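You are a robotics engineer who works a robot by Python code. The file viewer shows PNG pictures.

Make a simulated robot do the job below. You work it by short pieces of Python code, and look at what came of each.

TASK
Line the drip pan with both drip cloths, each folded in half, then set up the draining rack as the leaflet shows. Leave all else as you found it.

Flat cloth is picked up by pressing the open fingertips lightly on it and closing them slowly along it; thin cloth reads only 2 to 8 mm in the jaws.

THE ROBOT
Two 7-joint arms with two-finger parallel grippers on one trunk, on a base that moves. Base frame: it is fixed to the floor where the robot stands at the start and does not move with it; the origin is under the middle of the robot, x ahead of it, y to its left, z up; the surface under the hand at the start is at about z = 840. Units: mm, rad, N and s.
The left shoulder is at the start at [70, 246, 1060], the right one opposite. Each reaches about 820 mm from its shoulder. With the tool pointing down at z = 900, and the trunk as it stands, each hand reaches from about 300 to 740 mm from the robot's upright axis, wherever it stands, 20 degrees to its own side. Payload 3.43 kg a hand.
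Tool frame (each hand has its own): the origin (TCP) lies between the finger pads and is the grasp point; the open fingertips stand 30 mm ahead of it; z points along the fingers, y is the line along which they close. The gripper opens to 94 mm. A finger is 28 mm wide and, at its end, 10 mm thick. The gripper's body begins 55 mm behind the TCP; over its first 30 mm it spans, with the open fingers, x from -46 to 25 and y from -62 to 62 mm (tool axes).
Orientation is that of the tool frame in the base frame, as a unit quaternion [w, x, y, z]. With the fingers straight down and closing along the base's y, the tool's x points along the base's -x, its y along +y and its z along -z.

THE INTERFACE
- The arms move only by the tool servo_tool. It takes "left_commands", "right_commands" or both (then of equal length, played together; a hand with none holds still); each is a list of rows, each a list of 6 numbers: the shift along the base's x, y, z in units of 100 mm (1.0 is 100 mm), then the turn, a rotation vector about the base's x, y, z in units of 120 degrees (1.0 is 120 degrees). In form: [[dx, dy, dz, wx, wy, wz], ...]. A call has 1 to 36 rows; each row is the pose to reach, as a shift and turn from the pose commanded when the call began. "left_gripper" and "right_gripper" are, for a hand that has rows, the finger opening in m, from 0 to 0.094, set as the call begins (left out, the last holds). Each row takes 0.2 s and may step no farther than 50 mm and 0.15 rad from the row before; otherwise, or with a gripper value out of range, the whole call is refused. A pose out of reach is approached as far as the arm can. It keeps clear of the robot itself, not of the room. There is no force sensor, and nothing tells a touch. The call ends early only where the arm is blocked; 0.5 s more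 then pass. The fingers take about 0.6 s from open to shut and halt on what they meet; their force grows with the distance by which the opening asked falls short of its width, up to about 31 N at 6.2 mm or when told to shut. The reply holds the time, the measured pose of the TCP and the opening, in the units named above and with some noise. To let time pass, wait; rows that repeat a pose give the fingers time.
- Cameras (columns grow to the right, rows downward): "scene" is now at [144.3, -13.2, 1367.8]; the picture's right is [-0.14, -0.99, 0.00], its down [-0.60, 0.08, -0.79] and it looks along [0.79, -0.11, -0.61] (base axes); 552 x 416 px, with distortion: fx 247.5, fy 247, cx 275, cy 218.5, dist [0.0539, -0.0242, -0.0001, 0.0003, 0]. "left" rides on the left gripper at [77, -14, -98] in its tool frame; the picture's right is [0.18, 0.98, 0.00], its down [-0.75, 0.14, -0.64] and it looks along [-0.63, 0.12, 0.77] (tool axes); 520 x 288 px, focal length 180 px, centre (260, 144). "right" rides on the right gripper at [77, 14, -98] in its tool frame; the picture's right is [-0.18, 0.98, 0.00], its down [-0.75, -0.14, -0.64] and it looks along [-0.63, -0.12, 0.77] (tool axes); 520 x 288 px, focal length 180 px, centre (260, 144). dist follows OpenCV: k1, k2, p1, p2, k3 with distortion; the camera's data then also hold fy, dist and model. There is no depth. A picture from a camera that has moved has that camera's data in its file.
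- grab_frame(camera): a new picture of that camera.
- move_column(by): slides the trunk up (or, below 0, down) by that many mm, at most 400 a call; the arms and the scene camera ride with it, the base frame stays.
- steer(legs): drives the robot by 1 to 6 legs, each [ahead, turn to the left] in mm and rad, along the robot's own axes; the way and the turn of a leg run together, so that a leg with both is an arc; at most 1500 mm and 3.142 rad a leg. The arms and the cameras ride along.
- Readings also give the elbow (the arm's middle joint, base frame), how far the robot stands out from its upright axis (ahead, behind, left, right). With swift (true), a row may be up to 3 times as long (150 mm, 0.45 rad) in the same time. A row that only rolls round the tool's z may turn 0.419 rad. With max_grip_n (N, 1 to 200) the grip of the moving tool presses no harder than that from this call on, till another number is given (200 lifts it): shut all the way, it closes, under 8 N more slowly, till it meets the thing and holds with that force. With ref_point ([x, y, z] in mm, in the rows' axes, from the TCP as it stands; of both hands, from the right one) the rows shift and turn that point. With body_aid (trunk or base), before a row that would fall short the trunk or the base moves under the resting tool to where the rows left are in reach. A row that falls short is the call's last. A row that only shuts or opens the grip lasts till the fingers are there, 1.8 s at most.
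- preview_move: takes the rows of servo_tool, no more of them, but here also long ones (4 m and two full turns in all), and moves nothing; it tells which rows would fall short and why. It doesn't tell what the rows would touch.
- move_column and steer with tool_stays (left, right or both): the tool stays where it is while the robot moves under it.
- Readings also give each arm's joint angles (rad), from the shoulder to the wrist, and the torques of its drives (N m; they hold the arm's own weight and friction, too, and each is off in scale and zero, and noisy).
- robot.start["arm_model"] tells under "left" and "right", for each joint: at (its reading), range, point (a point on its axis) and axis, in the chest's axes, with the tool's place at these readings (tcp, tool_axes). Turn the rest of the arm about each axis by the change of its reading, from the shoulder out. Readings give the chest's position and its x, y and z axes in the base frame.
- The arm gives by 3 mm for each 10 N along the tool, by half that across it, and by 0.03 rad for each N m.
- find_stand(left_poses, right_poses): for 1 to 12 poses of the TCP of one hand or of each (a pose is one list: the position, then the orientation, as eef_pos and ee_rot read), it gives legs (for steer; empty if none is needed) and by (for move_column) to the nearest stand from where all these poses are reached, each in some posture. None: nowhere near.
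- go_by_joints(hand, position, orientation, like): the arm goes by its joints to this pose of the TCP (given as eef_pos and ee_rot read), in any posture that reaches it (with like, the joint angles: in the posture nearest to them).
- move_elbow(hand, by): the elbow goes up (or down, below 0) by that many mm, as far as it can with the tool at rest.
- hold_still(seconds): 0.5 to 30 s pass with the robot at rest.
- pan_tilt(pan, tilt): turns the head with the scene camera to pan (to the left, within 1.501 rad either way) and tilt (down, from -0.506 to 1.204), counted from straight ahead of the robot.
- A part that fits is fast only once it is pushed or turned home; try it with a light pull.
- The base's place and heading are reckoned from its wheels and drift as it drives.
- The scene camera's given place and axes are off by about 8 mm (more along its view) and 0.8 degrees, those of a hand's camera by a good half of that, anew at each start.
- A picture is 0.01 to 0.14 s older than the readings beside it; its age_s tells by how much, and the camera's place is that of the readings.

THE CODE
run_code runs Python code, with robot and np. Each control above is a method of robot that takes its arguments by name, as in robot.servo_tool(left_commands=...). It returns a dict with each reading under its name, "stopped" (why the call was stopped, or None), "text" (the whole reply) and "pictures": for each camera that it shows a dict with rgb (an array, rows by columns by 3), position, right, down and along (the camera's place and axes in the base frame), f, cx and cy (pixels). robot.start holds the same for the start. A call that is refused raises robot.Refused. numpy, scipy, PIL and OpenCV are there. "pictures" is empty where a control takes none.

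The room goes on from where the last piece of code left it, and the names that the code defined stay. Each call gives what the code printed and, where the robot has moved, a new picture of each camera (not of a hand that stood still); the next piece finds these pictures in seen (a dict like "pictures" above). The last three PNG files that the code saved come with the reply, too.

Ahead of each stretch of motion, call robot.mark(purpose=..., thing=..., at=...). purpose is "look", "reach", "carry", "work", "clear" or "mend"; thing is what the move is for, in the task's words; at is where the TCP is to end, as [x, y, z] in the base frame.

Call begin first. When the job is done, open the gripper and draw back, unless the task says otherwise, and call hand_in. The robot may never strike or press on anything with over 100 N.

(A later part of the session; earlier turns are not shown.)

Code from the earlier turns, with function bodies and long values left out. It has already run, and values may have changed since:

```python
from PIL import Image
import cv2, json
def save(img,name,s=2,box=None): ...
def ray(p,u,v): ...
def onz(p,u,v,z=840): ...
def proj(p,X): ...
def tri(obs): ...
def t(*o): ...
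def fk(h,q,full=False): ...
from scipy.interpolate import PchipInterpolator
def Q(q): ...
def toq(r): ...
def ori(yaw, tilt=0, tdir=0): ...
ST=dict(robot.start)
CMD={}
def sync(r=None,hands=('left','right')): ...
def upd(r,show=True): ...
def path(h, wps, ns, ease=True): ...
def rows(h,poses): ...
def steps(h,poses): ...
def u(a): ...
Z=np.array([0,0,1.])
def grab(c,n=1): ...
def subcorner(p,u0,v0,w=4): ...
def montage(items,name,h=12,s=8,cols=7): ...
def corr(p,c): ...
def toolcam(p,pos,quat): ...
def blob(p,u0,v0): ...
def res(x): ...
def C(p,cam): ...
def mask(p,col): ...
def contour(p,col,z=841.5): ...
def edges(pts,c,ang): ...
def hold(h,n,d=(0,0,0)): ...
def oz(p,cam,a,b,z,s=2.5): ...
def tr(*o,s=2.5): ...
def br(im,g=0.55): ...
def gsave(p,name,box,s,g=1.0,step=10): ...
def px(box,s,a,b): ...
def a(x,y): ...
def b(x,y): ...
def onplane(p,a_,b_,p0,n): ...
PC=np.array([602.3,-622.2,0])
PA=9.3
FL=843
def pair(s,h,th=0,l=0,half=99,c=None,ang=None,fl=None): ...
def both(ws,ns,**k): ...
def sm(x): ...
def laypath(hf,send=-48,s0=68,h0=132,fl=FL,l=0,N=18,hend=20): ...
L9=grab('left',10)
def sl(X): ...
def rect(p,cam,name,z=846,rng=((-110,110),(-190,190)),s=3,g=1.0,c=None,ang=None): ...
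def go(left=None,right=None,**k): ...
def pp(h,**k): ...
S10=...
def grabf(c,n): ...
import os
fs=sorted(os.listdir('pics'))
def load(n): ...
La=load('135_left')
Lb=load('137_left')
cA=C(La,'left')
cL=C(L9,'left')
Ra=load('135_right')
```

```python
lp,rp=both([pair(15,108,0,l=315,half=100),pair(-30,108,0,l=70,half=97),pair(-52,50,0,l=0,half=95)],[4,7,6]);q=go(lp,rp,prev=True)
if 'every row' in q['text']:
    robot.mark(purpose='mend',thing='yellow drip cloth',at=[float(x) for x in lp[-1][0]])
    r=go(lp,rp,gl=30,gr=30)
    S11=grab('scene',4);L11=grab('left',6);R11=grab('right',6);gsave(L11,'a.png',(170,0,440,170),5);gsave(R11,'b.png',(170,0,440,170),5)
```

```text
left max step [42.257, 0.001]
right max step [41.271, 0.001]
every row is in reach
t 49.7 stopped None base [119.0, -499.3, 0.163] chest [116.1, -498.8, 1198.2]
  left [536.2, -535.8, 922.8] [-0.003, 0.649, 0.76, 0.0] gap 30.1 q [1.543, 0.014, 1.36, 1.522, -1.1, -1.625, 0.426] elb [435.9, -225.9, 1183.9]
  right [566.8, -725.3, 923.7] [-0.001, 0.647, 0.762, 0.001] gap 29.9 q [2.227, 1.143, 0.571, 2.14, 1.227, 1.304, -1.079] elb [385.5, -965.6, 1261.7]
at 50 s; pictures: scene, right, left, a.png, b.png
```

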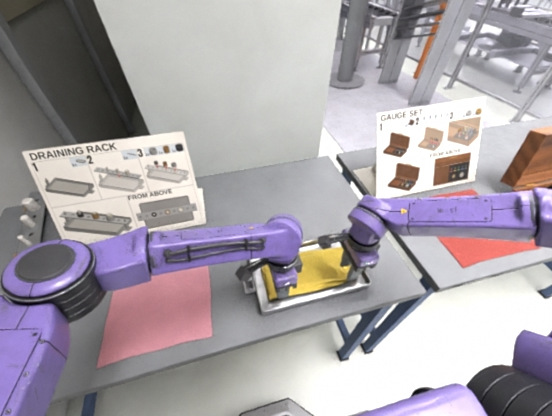

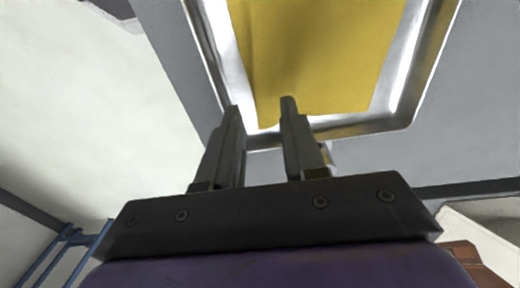

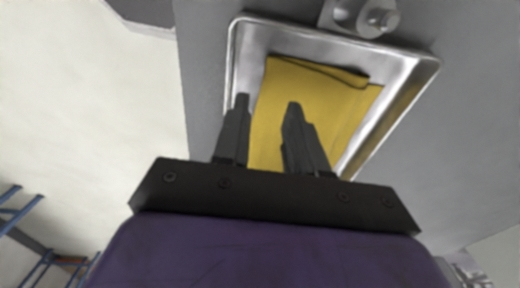

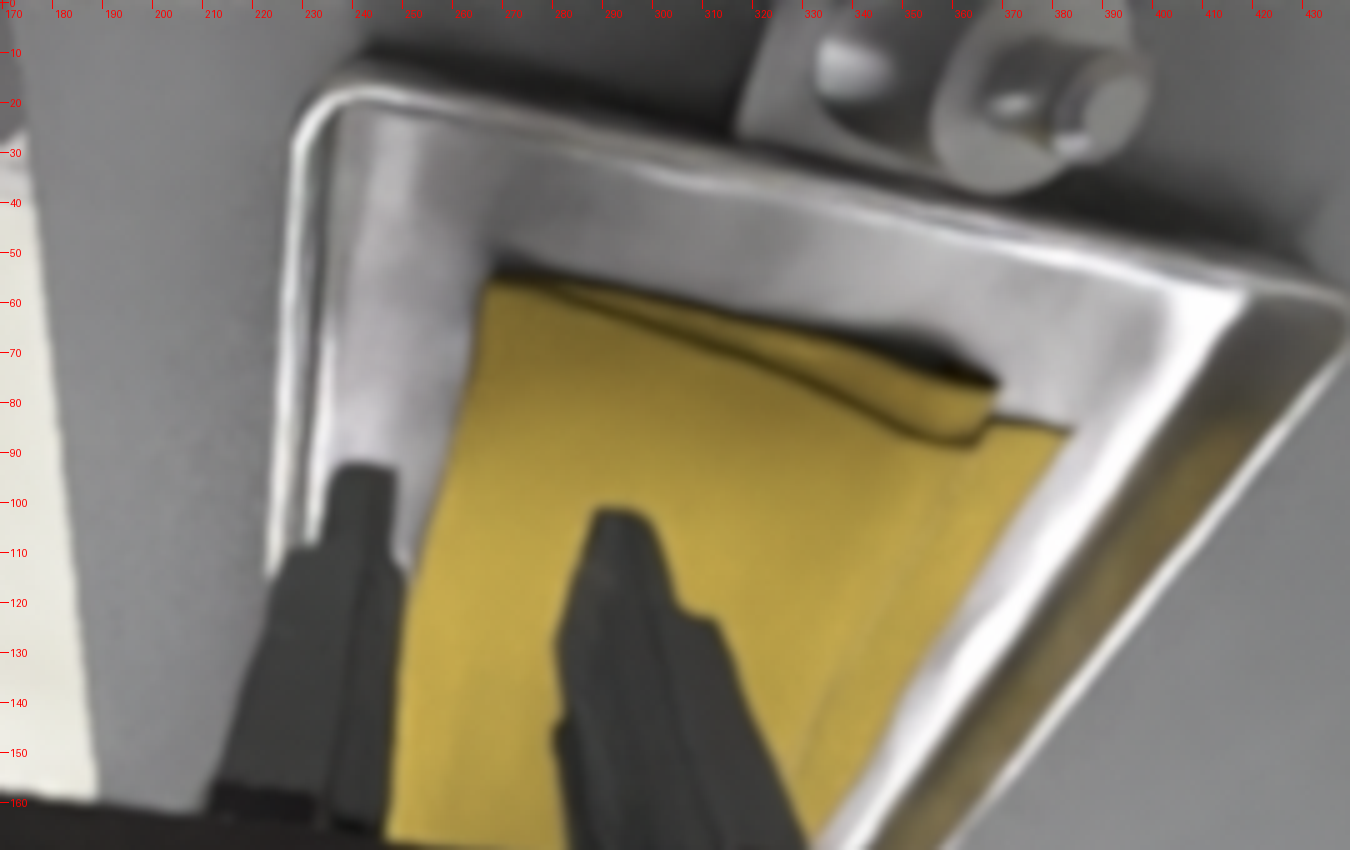

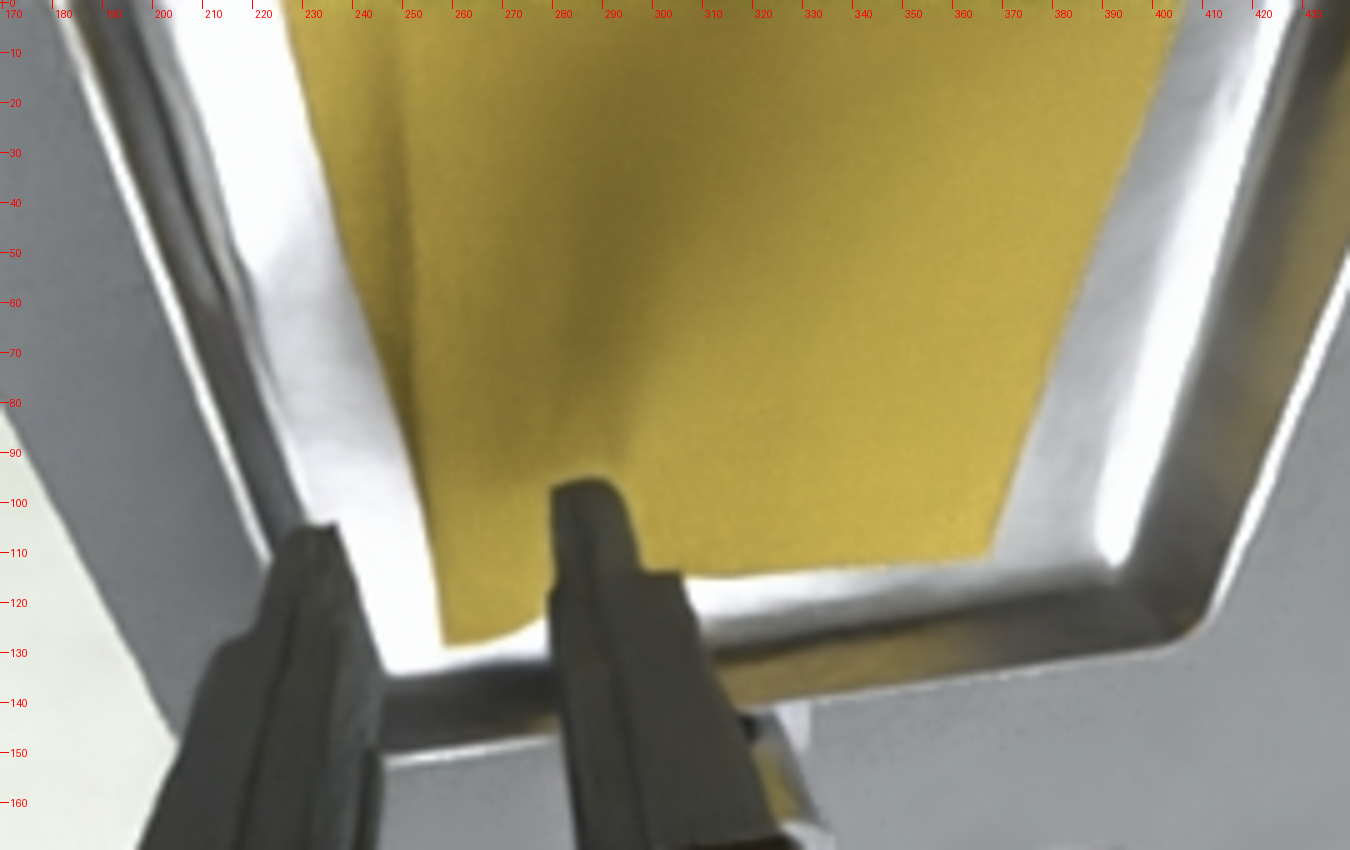

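```python
cL=C(L11,'left');cR=C(R11,'right');cS=C(S10,'scene')
print('fold L',[sl(onz(cL,*q,849)) for q in[(266.5,56),(263,78),(258,97),(252,117)]])
print('rim L',[sl(onz(cL,*q,867)) for q in[(229,35),(226.5,70),(224.5,105)]])
print('fold R',[sl(onz(cR,*q,851)) for q in[(226,0),(235,38),(246,76),(254,104)]])
print('rim R',[sl(onz(cR,*q,867)) for q in[(181,2),(201,55),(221,108)]])
X,e=tri([(cR,258.5,128.5),(cS,358,277)]);print('ear',sl(X),e)
X,e=tri([(cL,266.5,56),(cS,268.5,299.5)]);print('left fold corner',sl(X),e)
X,e=tri([(cL,384,85),(cS,262.5,262)]);print('left far corner',sl(X),e)
X,e=tri([(cR,367,110),(cS,341.5,246.5)]);print('right far corner',sl(X),e)
print('far rim',[sl(onz(cL,*q,867)) for q in[(430,80),(400,118),(365,163)]],[sl(onz(cR,*q,867)) for q in[(437,60),(412,120)]])
print(sl(np.array(ST['left_eef_pos'])),sl(np.array(ST['right_eef_pos'])),sl(CMD['left'][0]),sl(CMD['right'][0]))
```

```text
fold L [array([-56.3, 125.1, 849. ]), array([-55.6, 104.9, 849. ]), array([-56.9,  84.3, 849. ]), array([-59.4,  59. , 849. ])]
rim L [array([-88.6, 138.9, 867. ]), array([-88.9, 112.4, 867. ]), array([-88.8,  78.7, 867. ])]
fold R [array([-64.5, -21.6, 851. ]), array([-64.8, -45.9, 851. ]), array([-63.2, -76.9, 851. ]), array([ -62. , -105.6,  851. ])]
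rim R [array([-91.3, -17.2, 867. ]), array([-91. , -49.8, 867. ]), array([-90.6, -95.9, 867. ])]
ear [ -61.4 -128.2  863.1] [array([0.2, 0.5]), array([-0.1,  0.1])]
left fold corner [-57.  127.2 854.5] [array([-0.2, -1. ]), array([ 0.2, -0.2])]
left far corner [ 67.6 117.7 842.9] [array([-1.6,  0.4]), array([-0.3, -0.3])]
right far corner [  51.3 -133.8  851.8] [array([0.9, 0.3]), array([0. , 0.3])]
far rim [array([ 87.5, 136.5, 867. ]), array([ 87.9,  96.9, 867. ]), array([ 89.4,  29.9, 867. ])] [array([ 87.2, -87.5, 867. ]), array([  86.4, -142.5,  867. ])]
[-51.3  95.9 922.8] [-51.7 -96.  923.7] [-52.  95. 923.] [-52. -95. 923.]
at 50 s; pictures: none, as the robot has not moved
```

```python
wl=pair(-50,2.5,half=95)[0];wr=pair(-53.5,2.5,half=95)[1]
wl1=pair(-50,30,half=95)[0];wr1=pair(-53.5,30,half=95)[1]
print(ST['left_joint torques'],ST['right_joint torques'])
robot.mark(purpose='mend',thing='yellow drip cloth',at=[float(x) for x in wl[0]])
r=go(path('left',[wl1,wl],[2,5]),path('right',[wr1,wr],[2,5]));print(wl[0],wr[0])
print(ST['left_joint torques'],ST['right_joint torques'])
def shots(box=(170,0,440,170),s=5,n=3):
    global Lx,Rx
    Lx=grab('left',n);Rx=grab('right',n);gsave(Lx,'a.png',box,s,0.8);gsave(Rx,'b.png',box,s,0.8)
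shots()
```

```text
[13.21, 0.72, 12.44, 0.64, -0.01, 0.12, 0.03] [10.92, -3.8, 5.24, 0.55, -0.05, -0.01, 0.15]
t 51.8 stopped None base [119.0, -499.3, 0.163] chest [115.7, -498.8, 1199.0]
  left [536.6, -534.1, 876.7] [-0.002, 0.649, 0.76, 0.0] gap 30.1 q [1.456, -0.005, 1.307, 1.463, -1.203, -1.548, 0.377] elb [435.5, -229.1, 1158.2]
  right [563.2, -724.1, 877.0] [0.001, 0.648, 0.762, 0.003] gap 29.9 q [2.086, 1.096, 0.569, 2.098, 1.187, 1.164, -0.986] elb [402.2, -955.4, 1247.8]
[ 537.6 -536.5  875.5] [ 564.9 -724.6  875.5]
[13.09, -0.81, 10.56, 1.2, 0.12, 0.04, 0.06] [9.98, -3.14, 4.29, 1.4, -0.02, -0.14, 0.12]
at 52 s; pictures: scene, right, left, a.png, b.png
```

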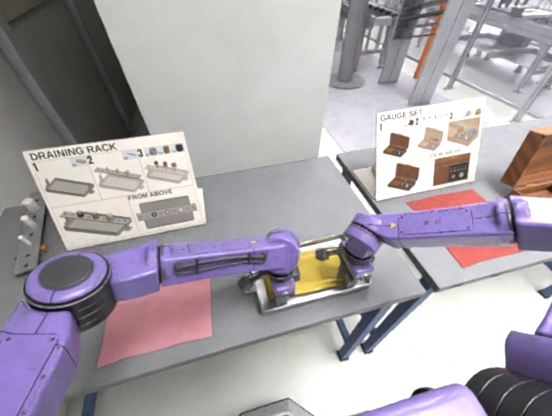

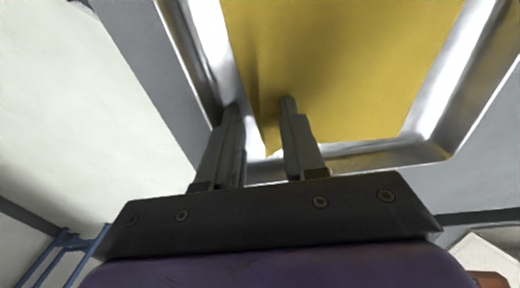

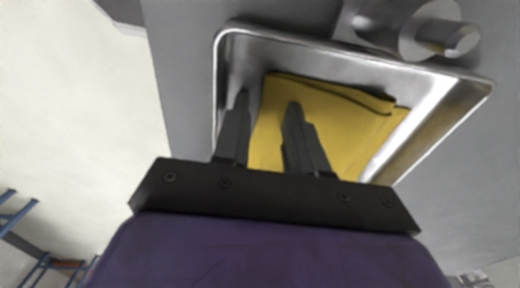

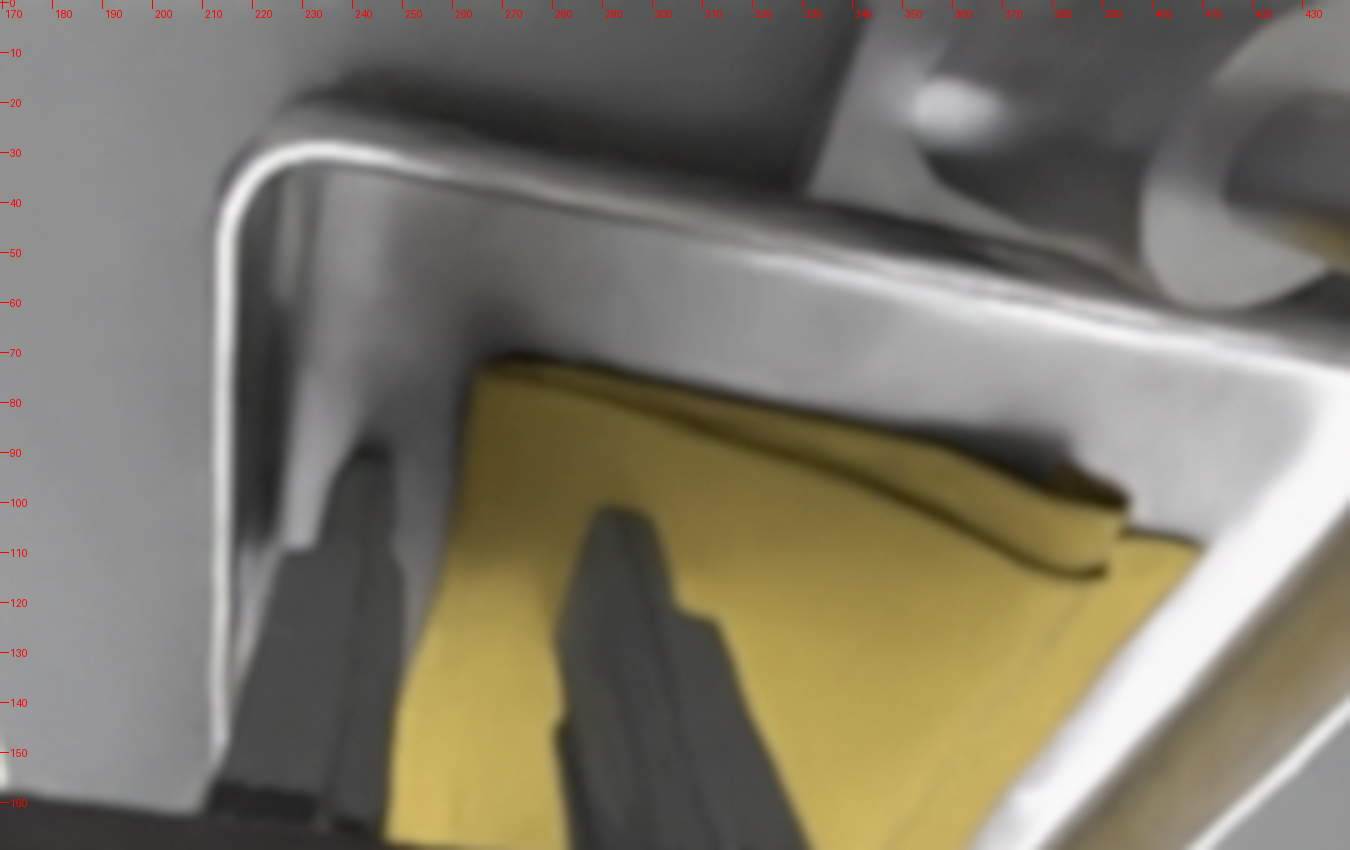

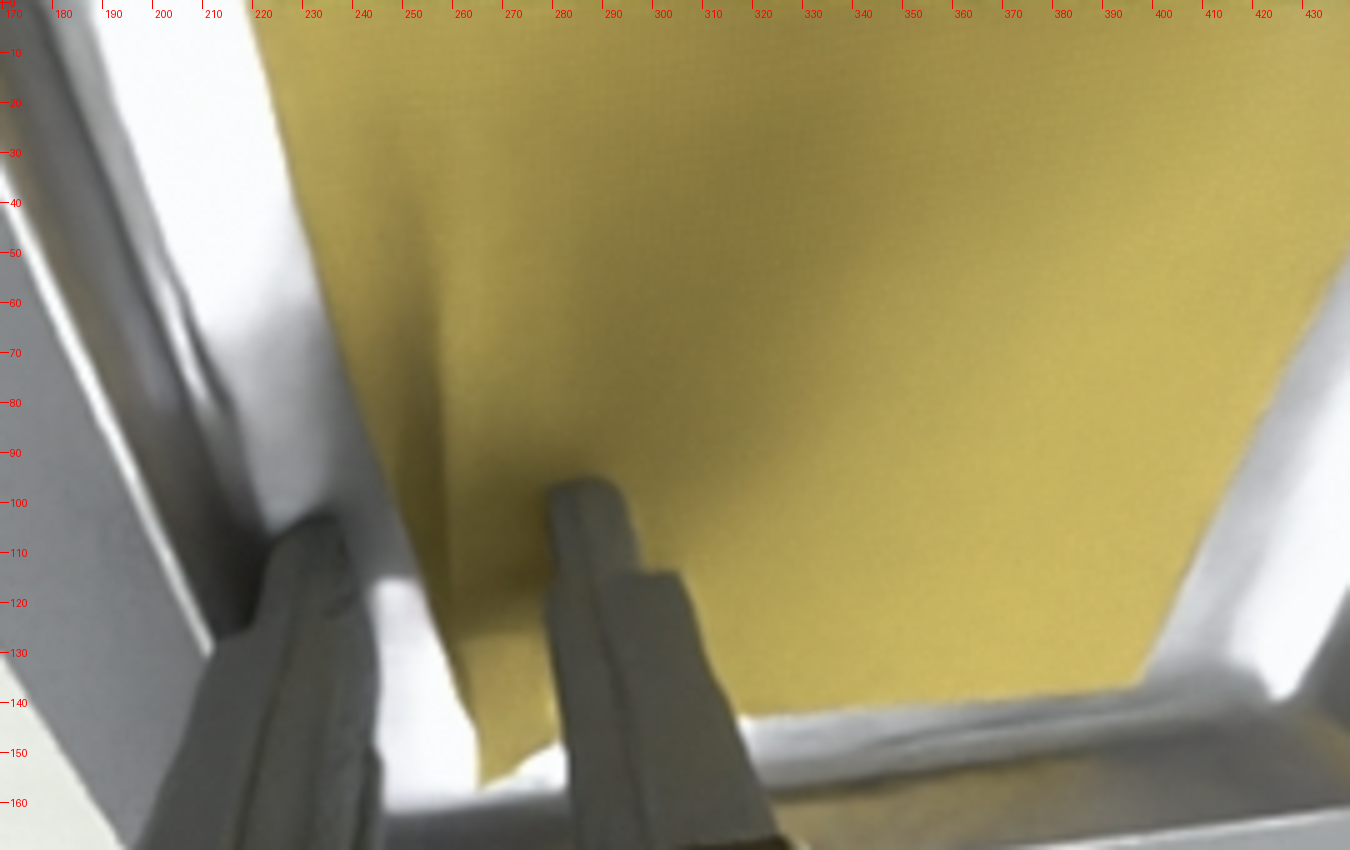

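```python
def slide(h,d,n,dz=0): return [(CMD[h][0]+u(PA)*d*(i+1)/n+Z*dz,CMD[h][1]) for i in range(n)]
r=go(slide('left',10,8,-0.8),slide('right',10,8,-0.8),gl=0,gr=0,max_grip_n=7)
shots((190,30,350,170),8,1)
```

```text
t 53.9 stopped None base [118.9, -499.3, 0.163] chest [114.4, -497.6, 1198.9]
  left [546.0, -534.5, 876.7] [-0.003, 0.65, 0.76, -0.001] gap 1.9 q [1.438, -0.01, 1.325, 1.421, -1.201, -1.564, 0.346] elb [433.2, -231.2, 1156.4]
  right [572.9, -722.1, 876.3] [0.0, 0.648, 0.762, 0.002] gap 6.7 q [2.065, 1.066, 0.59, 2.059, 1.218, 1.155, -1.0] elb [409.9, -948.4, 1254.5]
at 54 s; pictures: scene, right, left, a.png, b.png
```

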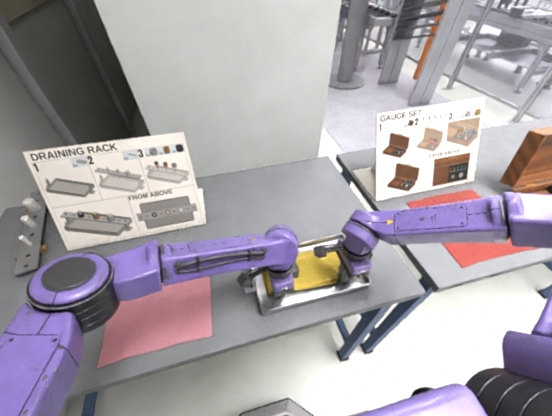

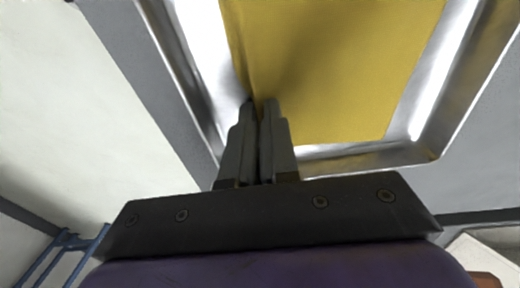

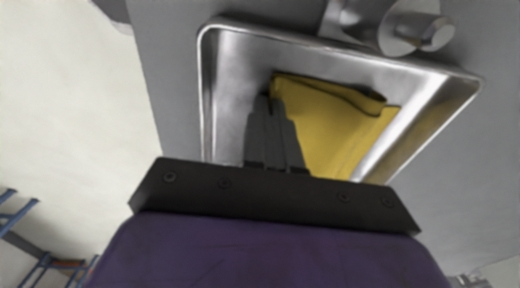

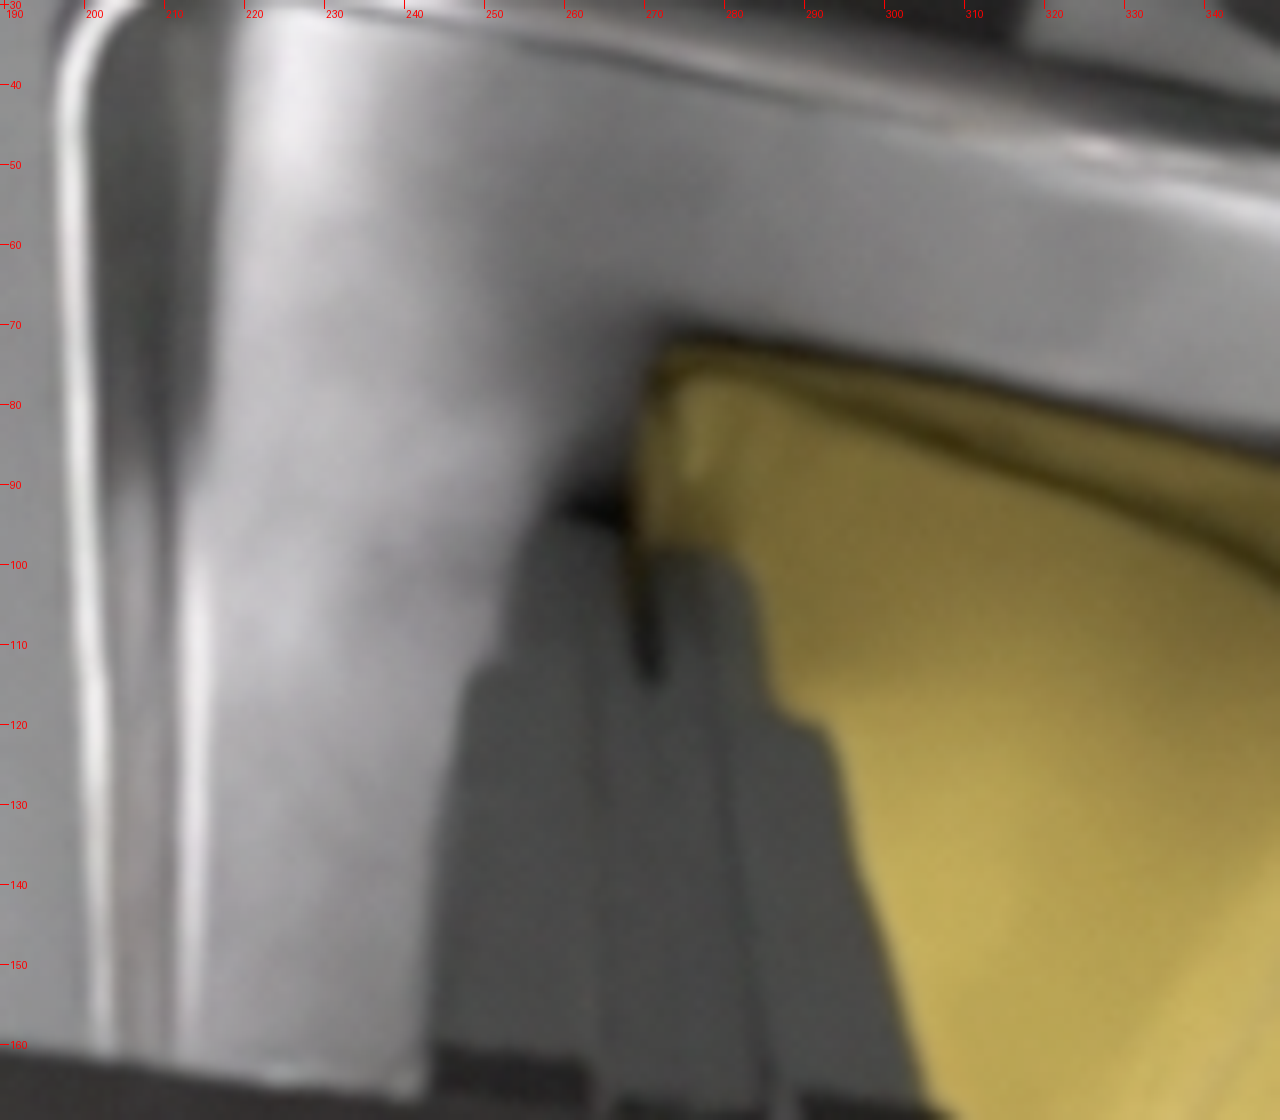

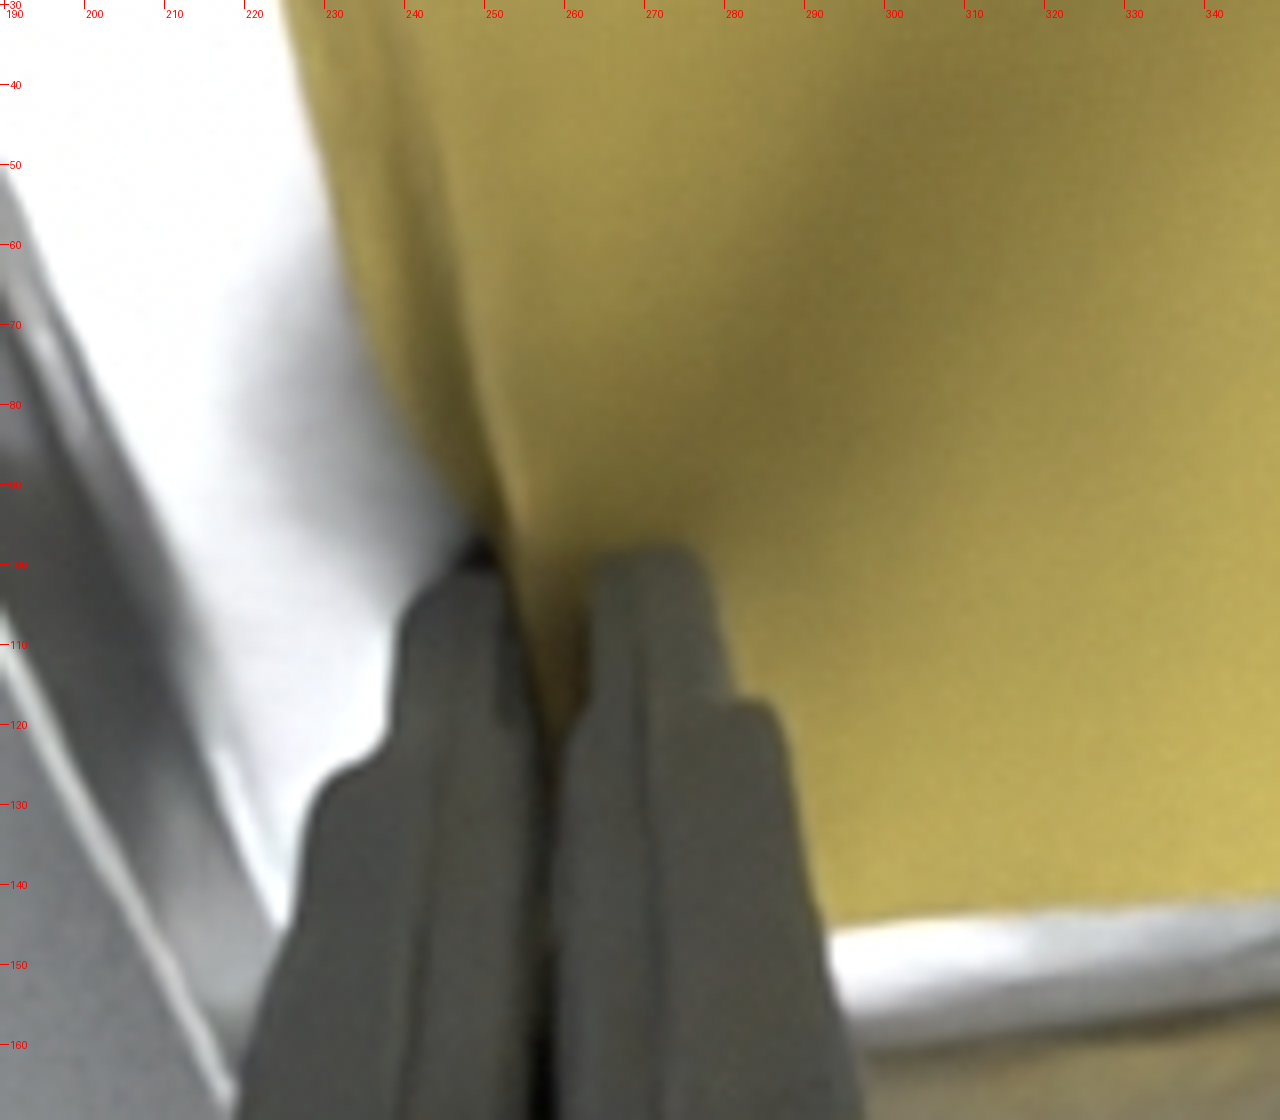

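```python
r=go(hold('left',2),hold('right',2),gl=0,gr=0,max_grip_n=200,show=False);print(r['left_finger_gap'],r['right_finger_gap'])
lp,rp=both([pair(-34,25,half=95),pair(0,90,half=95),pair(50,150,half=95),pair(98,160,half=95)],[3,4,4,5]);q=go(lp,rp,prev=True)
if 'every row' in q['text']:
    robot.mark(purpose='mend',thing='yellow drip cloth',at=[float(x) for x in lp[-1][0]])
    r=go(lp,rp);shots((190,0,350,140),8,2);S12=grab('scene',3);gsave(S12,'c.png',(235,190,385,320),8)
```

```text
1.9 6.7
left max step [22.707, 0.0]
right max step [22.707, 0.0]
every row is in reach
t 58.2 stopped None base [119.0, -499.3, 0.163] chest [116.3, -498.1, 1198.9]
  left [684.0, -512.2, 1033.4] [-0.002, 0.65, 0.76, 0.0] gap 1.9 q [1.651, -0.211, 1.506, 0.761, -0.84, -1.915, 0.016] elb [436.6, -290.9, 1218.5]
  right [714.4, -700.9, 1032.3] [0.001, 0.648, 0.762, 0.003] gap 3.1 q [2.169, 0.777, 0.787, 1.536, 1.578, 1.511, -1.489] elb [447.2, -888.8, 1306.7]
at 60 s; pictures: scene, right, left, a.png, b.png, c.png
```

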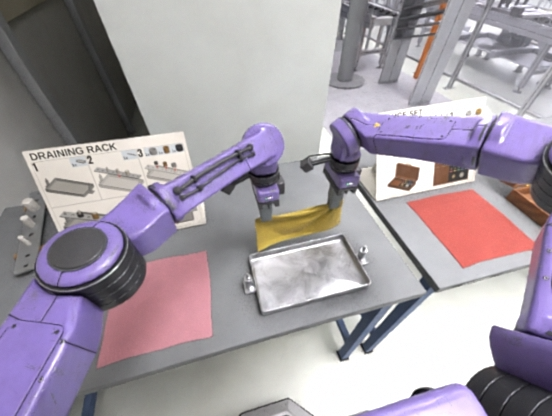

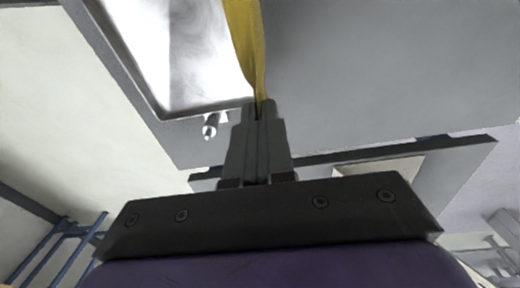

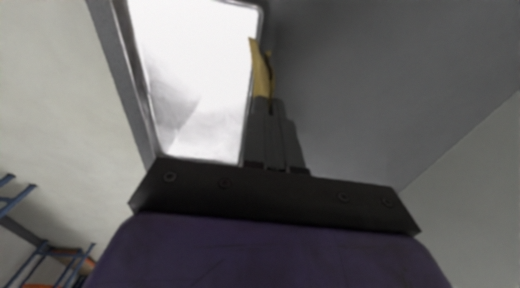

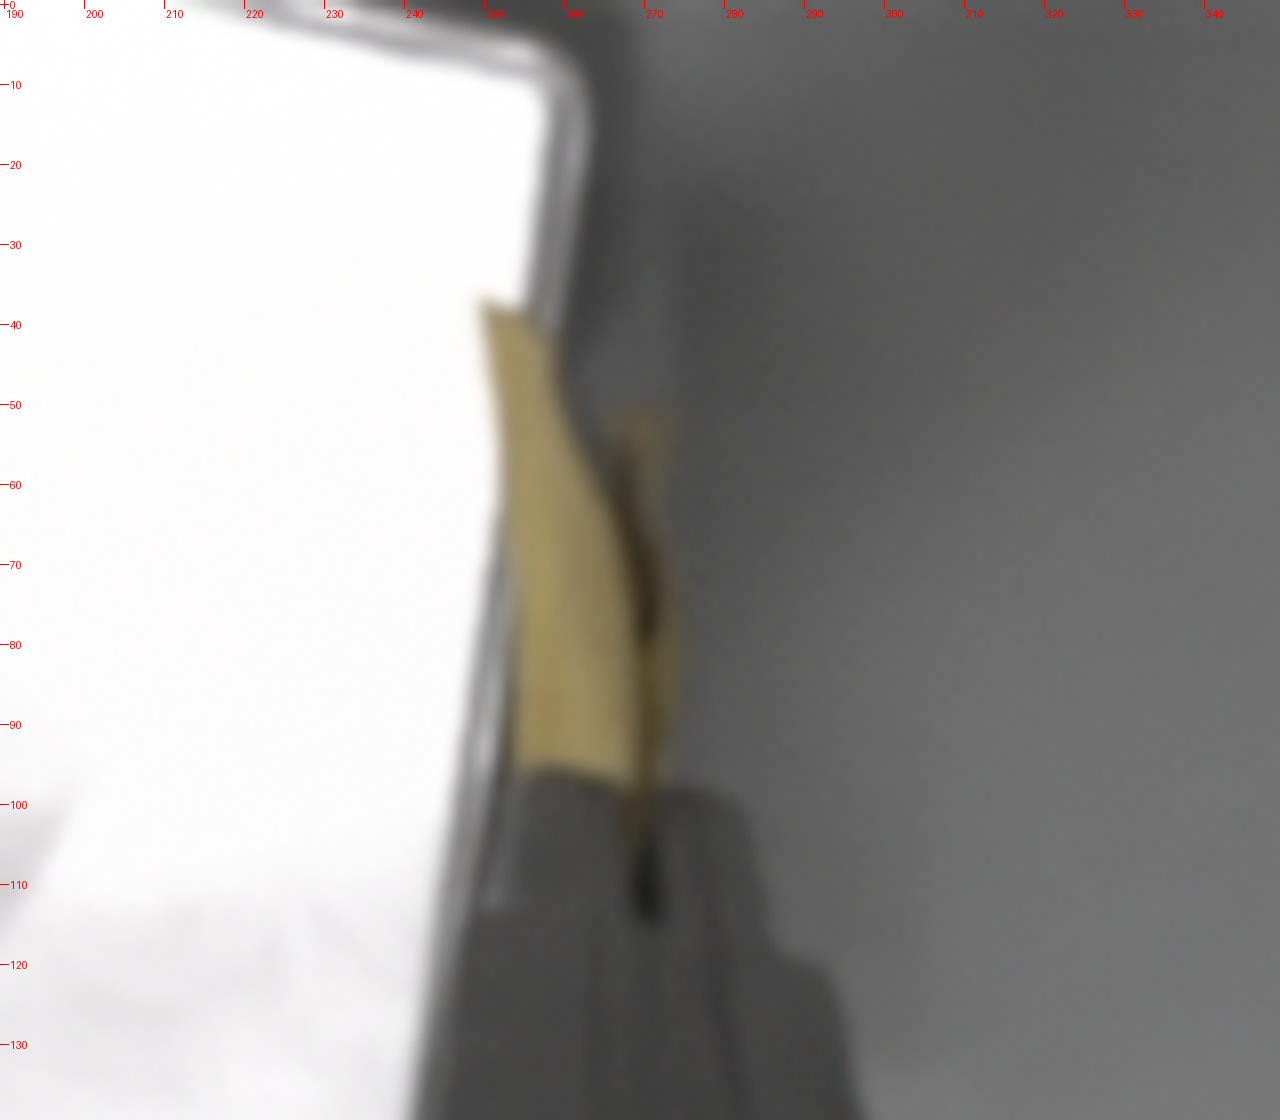

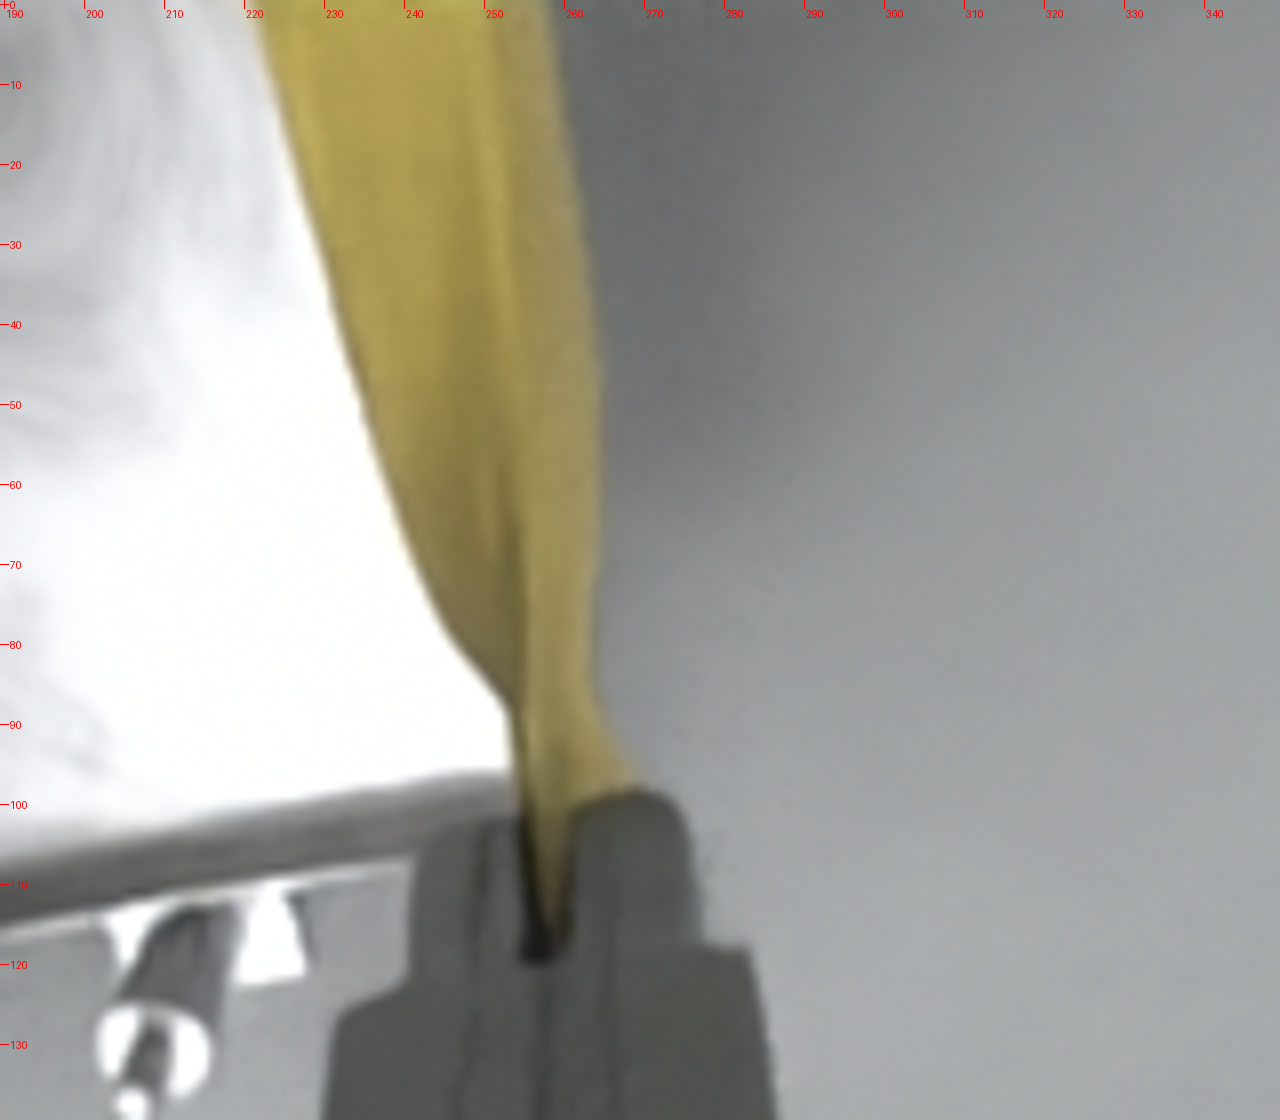

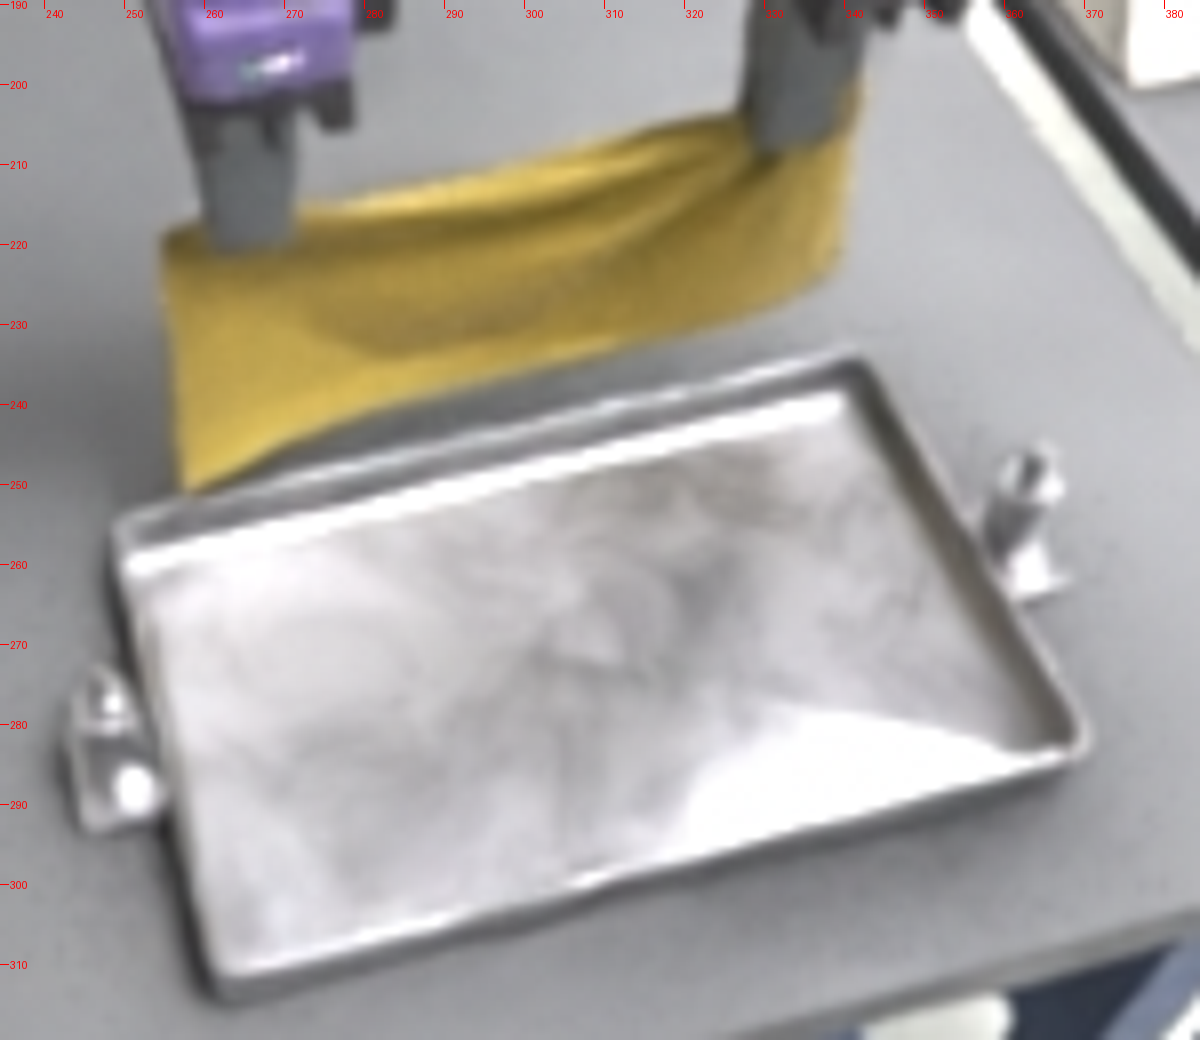

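```python
cL=C(Lx,'left');cS=C(S12,'scene')
X,e=tri([(cL,249.5,37),(cS,257.5,251)]);print(sl(X)-[0,0,1003],e)
for q in[(257.5,251),(280,241),(300,236),(320,231),(331,228),(339,223),(254.5,219),(342,200),(300,210)]:
    print(q,[sl(onplane(cS,*q,PC+s_*u(PA),u(PA)))-[0,0,1003] for s_ in(88,98,108)])
```

```text
[  76.6  126.6 -111.2] [array([ 0. , -0.7]), array([ 0.2, -0.1])]
(257.5, 251) [array([  88. ,  125.8, -128.4]), array([  98. ,  124.6, -143.2]), array([ 108. ,  123.4, -158.1])]
(280, 241) [array([  88. ,   56.1, -102.4]), array([  98. ,   53.2, -116.6]), array([ 108. ,   50.3, -130.9])]
(300, 236) [array([ 88. ,  -6.1, -99. ]), array([  98. ,  -10.4, -113.1]), array([ 108. ,  -14.8, -127.3])]
(320, 231) [array([ 88. , -69.3, -95.4]), array([  98. ,  -75.2, -109.5]), array([ 108. ,  -81.1, -123.5])]
(331, 228) [array([  88. , -104.3,  -92.1]), array([  98. , -111. , -106.1]), array([ 108. , -117.8, -120.1])]
(339, 223) [array([  88. , -127. ,  -75.6]), array([  98. , -134.3,  -89.1]), array([ 108. , -141.6, -102.7])]
(254.5, 219) [array([ 88. , 124.9,  17. ]), array([ 98. , 123.6,   5.7]), array([108. , 122.4,  -5.7])]
(342, 200) [array([  88. , -115.6,   23.6]), array([  98. , -122.6,   12.4]), array([ 108. , -129.6,    1.2])]
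(300, 210) [array([88. ,  2.4, 17. ]), array([98. , -1.8,  5.6]), array([108. ,  -6. ,  -5.8])]
at 60 s; pictures: none, as the robot has not moved
```

```python
def rimlay(half,l,hs=126,send=-48,hend=19,N=24,start=(98,160,0),fl=FL):
    K=np.array([[0,*start],[.1,115,start[1]-6,8],[.22,117,hs+2,15],[.35,88,hs-2,18],[.47,56,hs-12,22],[.6,25,hs-30,27],[.72,0,hs-54,32],[.86,send+20,hend+24,38],[1,send,hend,42]])
    f=PchipInterpolator(K[:,0],K[:,1:]);t_=np.arange(1,N+1)/N
    ws=[pair(*f(x),l=l*min(1,x/.2),half=half,fl=fl) for x in t_]
    return [w[0] for w in ws],[w[1] for w in ws]
lp,rp=rimlay(95,3,N=26);q=go(lp,rp,prev=True)
if 'every row' in q['text']:
    robot.mark(purpose='mend',thing='yellow drip cloth',at=[float(x) for x in lp[-1][0]])
    r=go(lp,rp);shots((190,0,400,160),6,3);S13=grab('scene',6);rect(S13,'scene','c.png',g=1.5)
```

```text
left max step [12.356, 0.058]
right max step [12.356, 0.058]
every row is in reach
t 66.1 stopped None base [119.0, -499.3, 0.163] chest [116.3, -498.2, 1199.2]
  left [518.5, -535.1, 883.4] [0.23, 0.606, 0.71, 0.273] gap 1.9 q [1.67, -0.188, 1.012, 1.813, -1.782, -1.663, 1.18] elb [436.0, -278.1, 1211.3]
  right [550.0, -724.5, 884.7] [0.231, 0.604, 0.711, 0.276] gap 3.1 q [2.114, 1.564, 0.297, 2.468, -0.148, 1.047, -0.358] elb [294.7, -1013.3, 1180.8]
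at 66 s; pictures: scene, right, left, a.png, b.png, c.png
```

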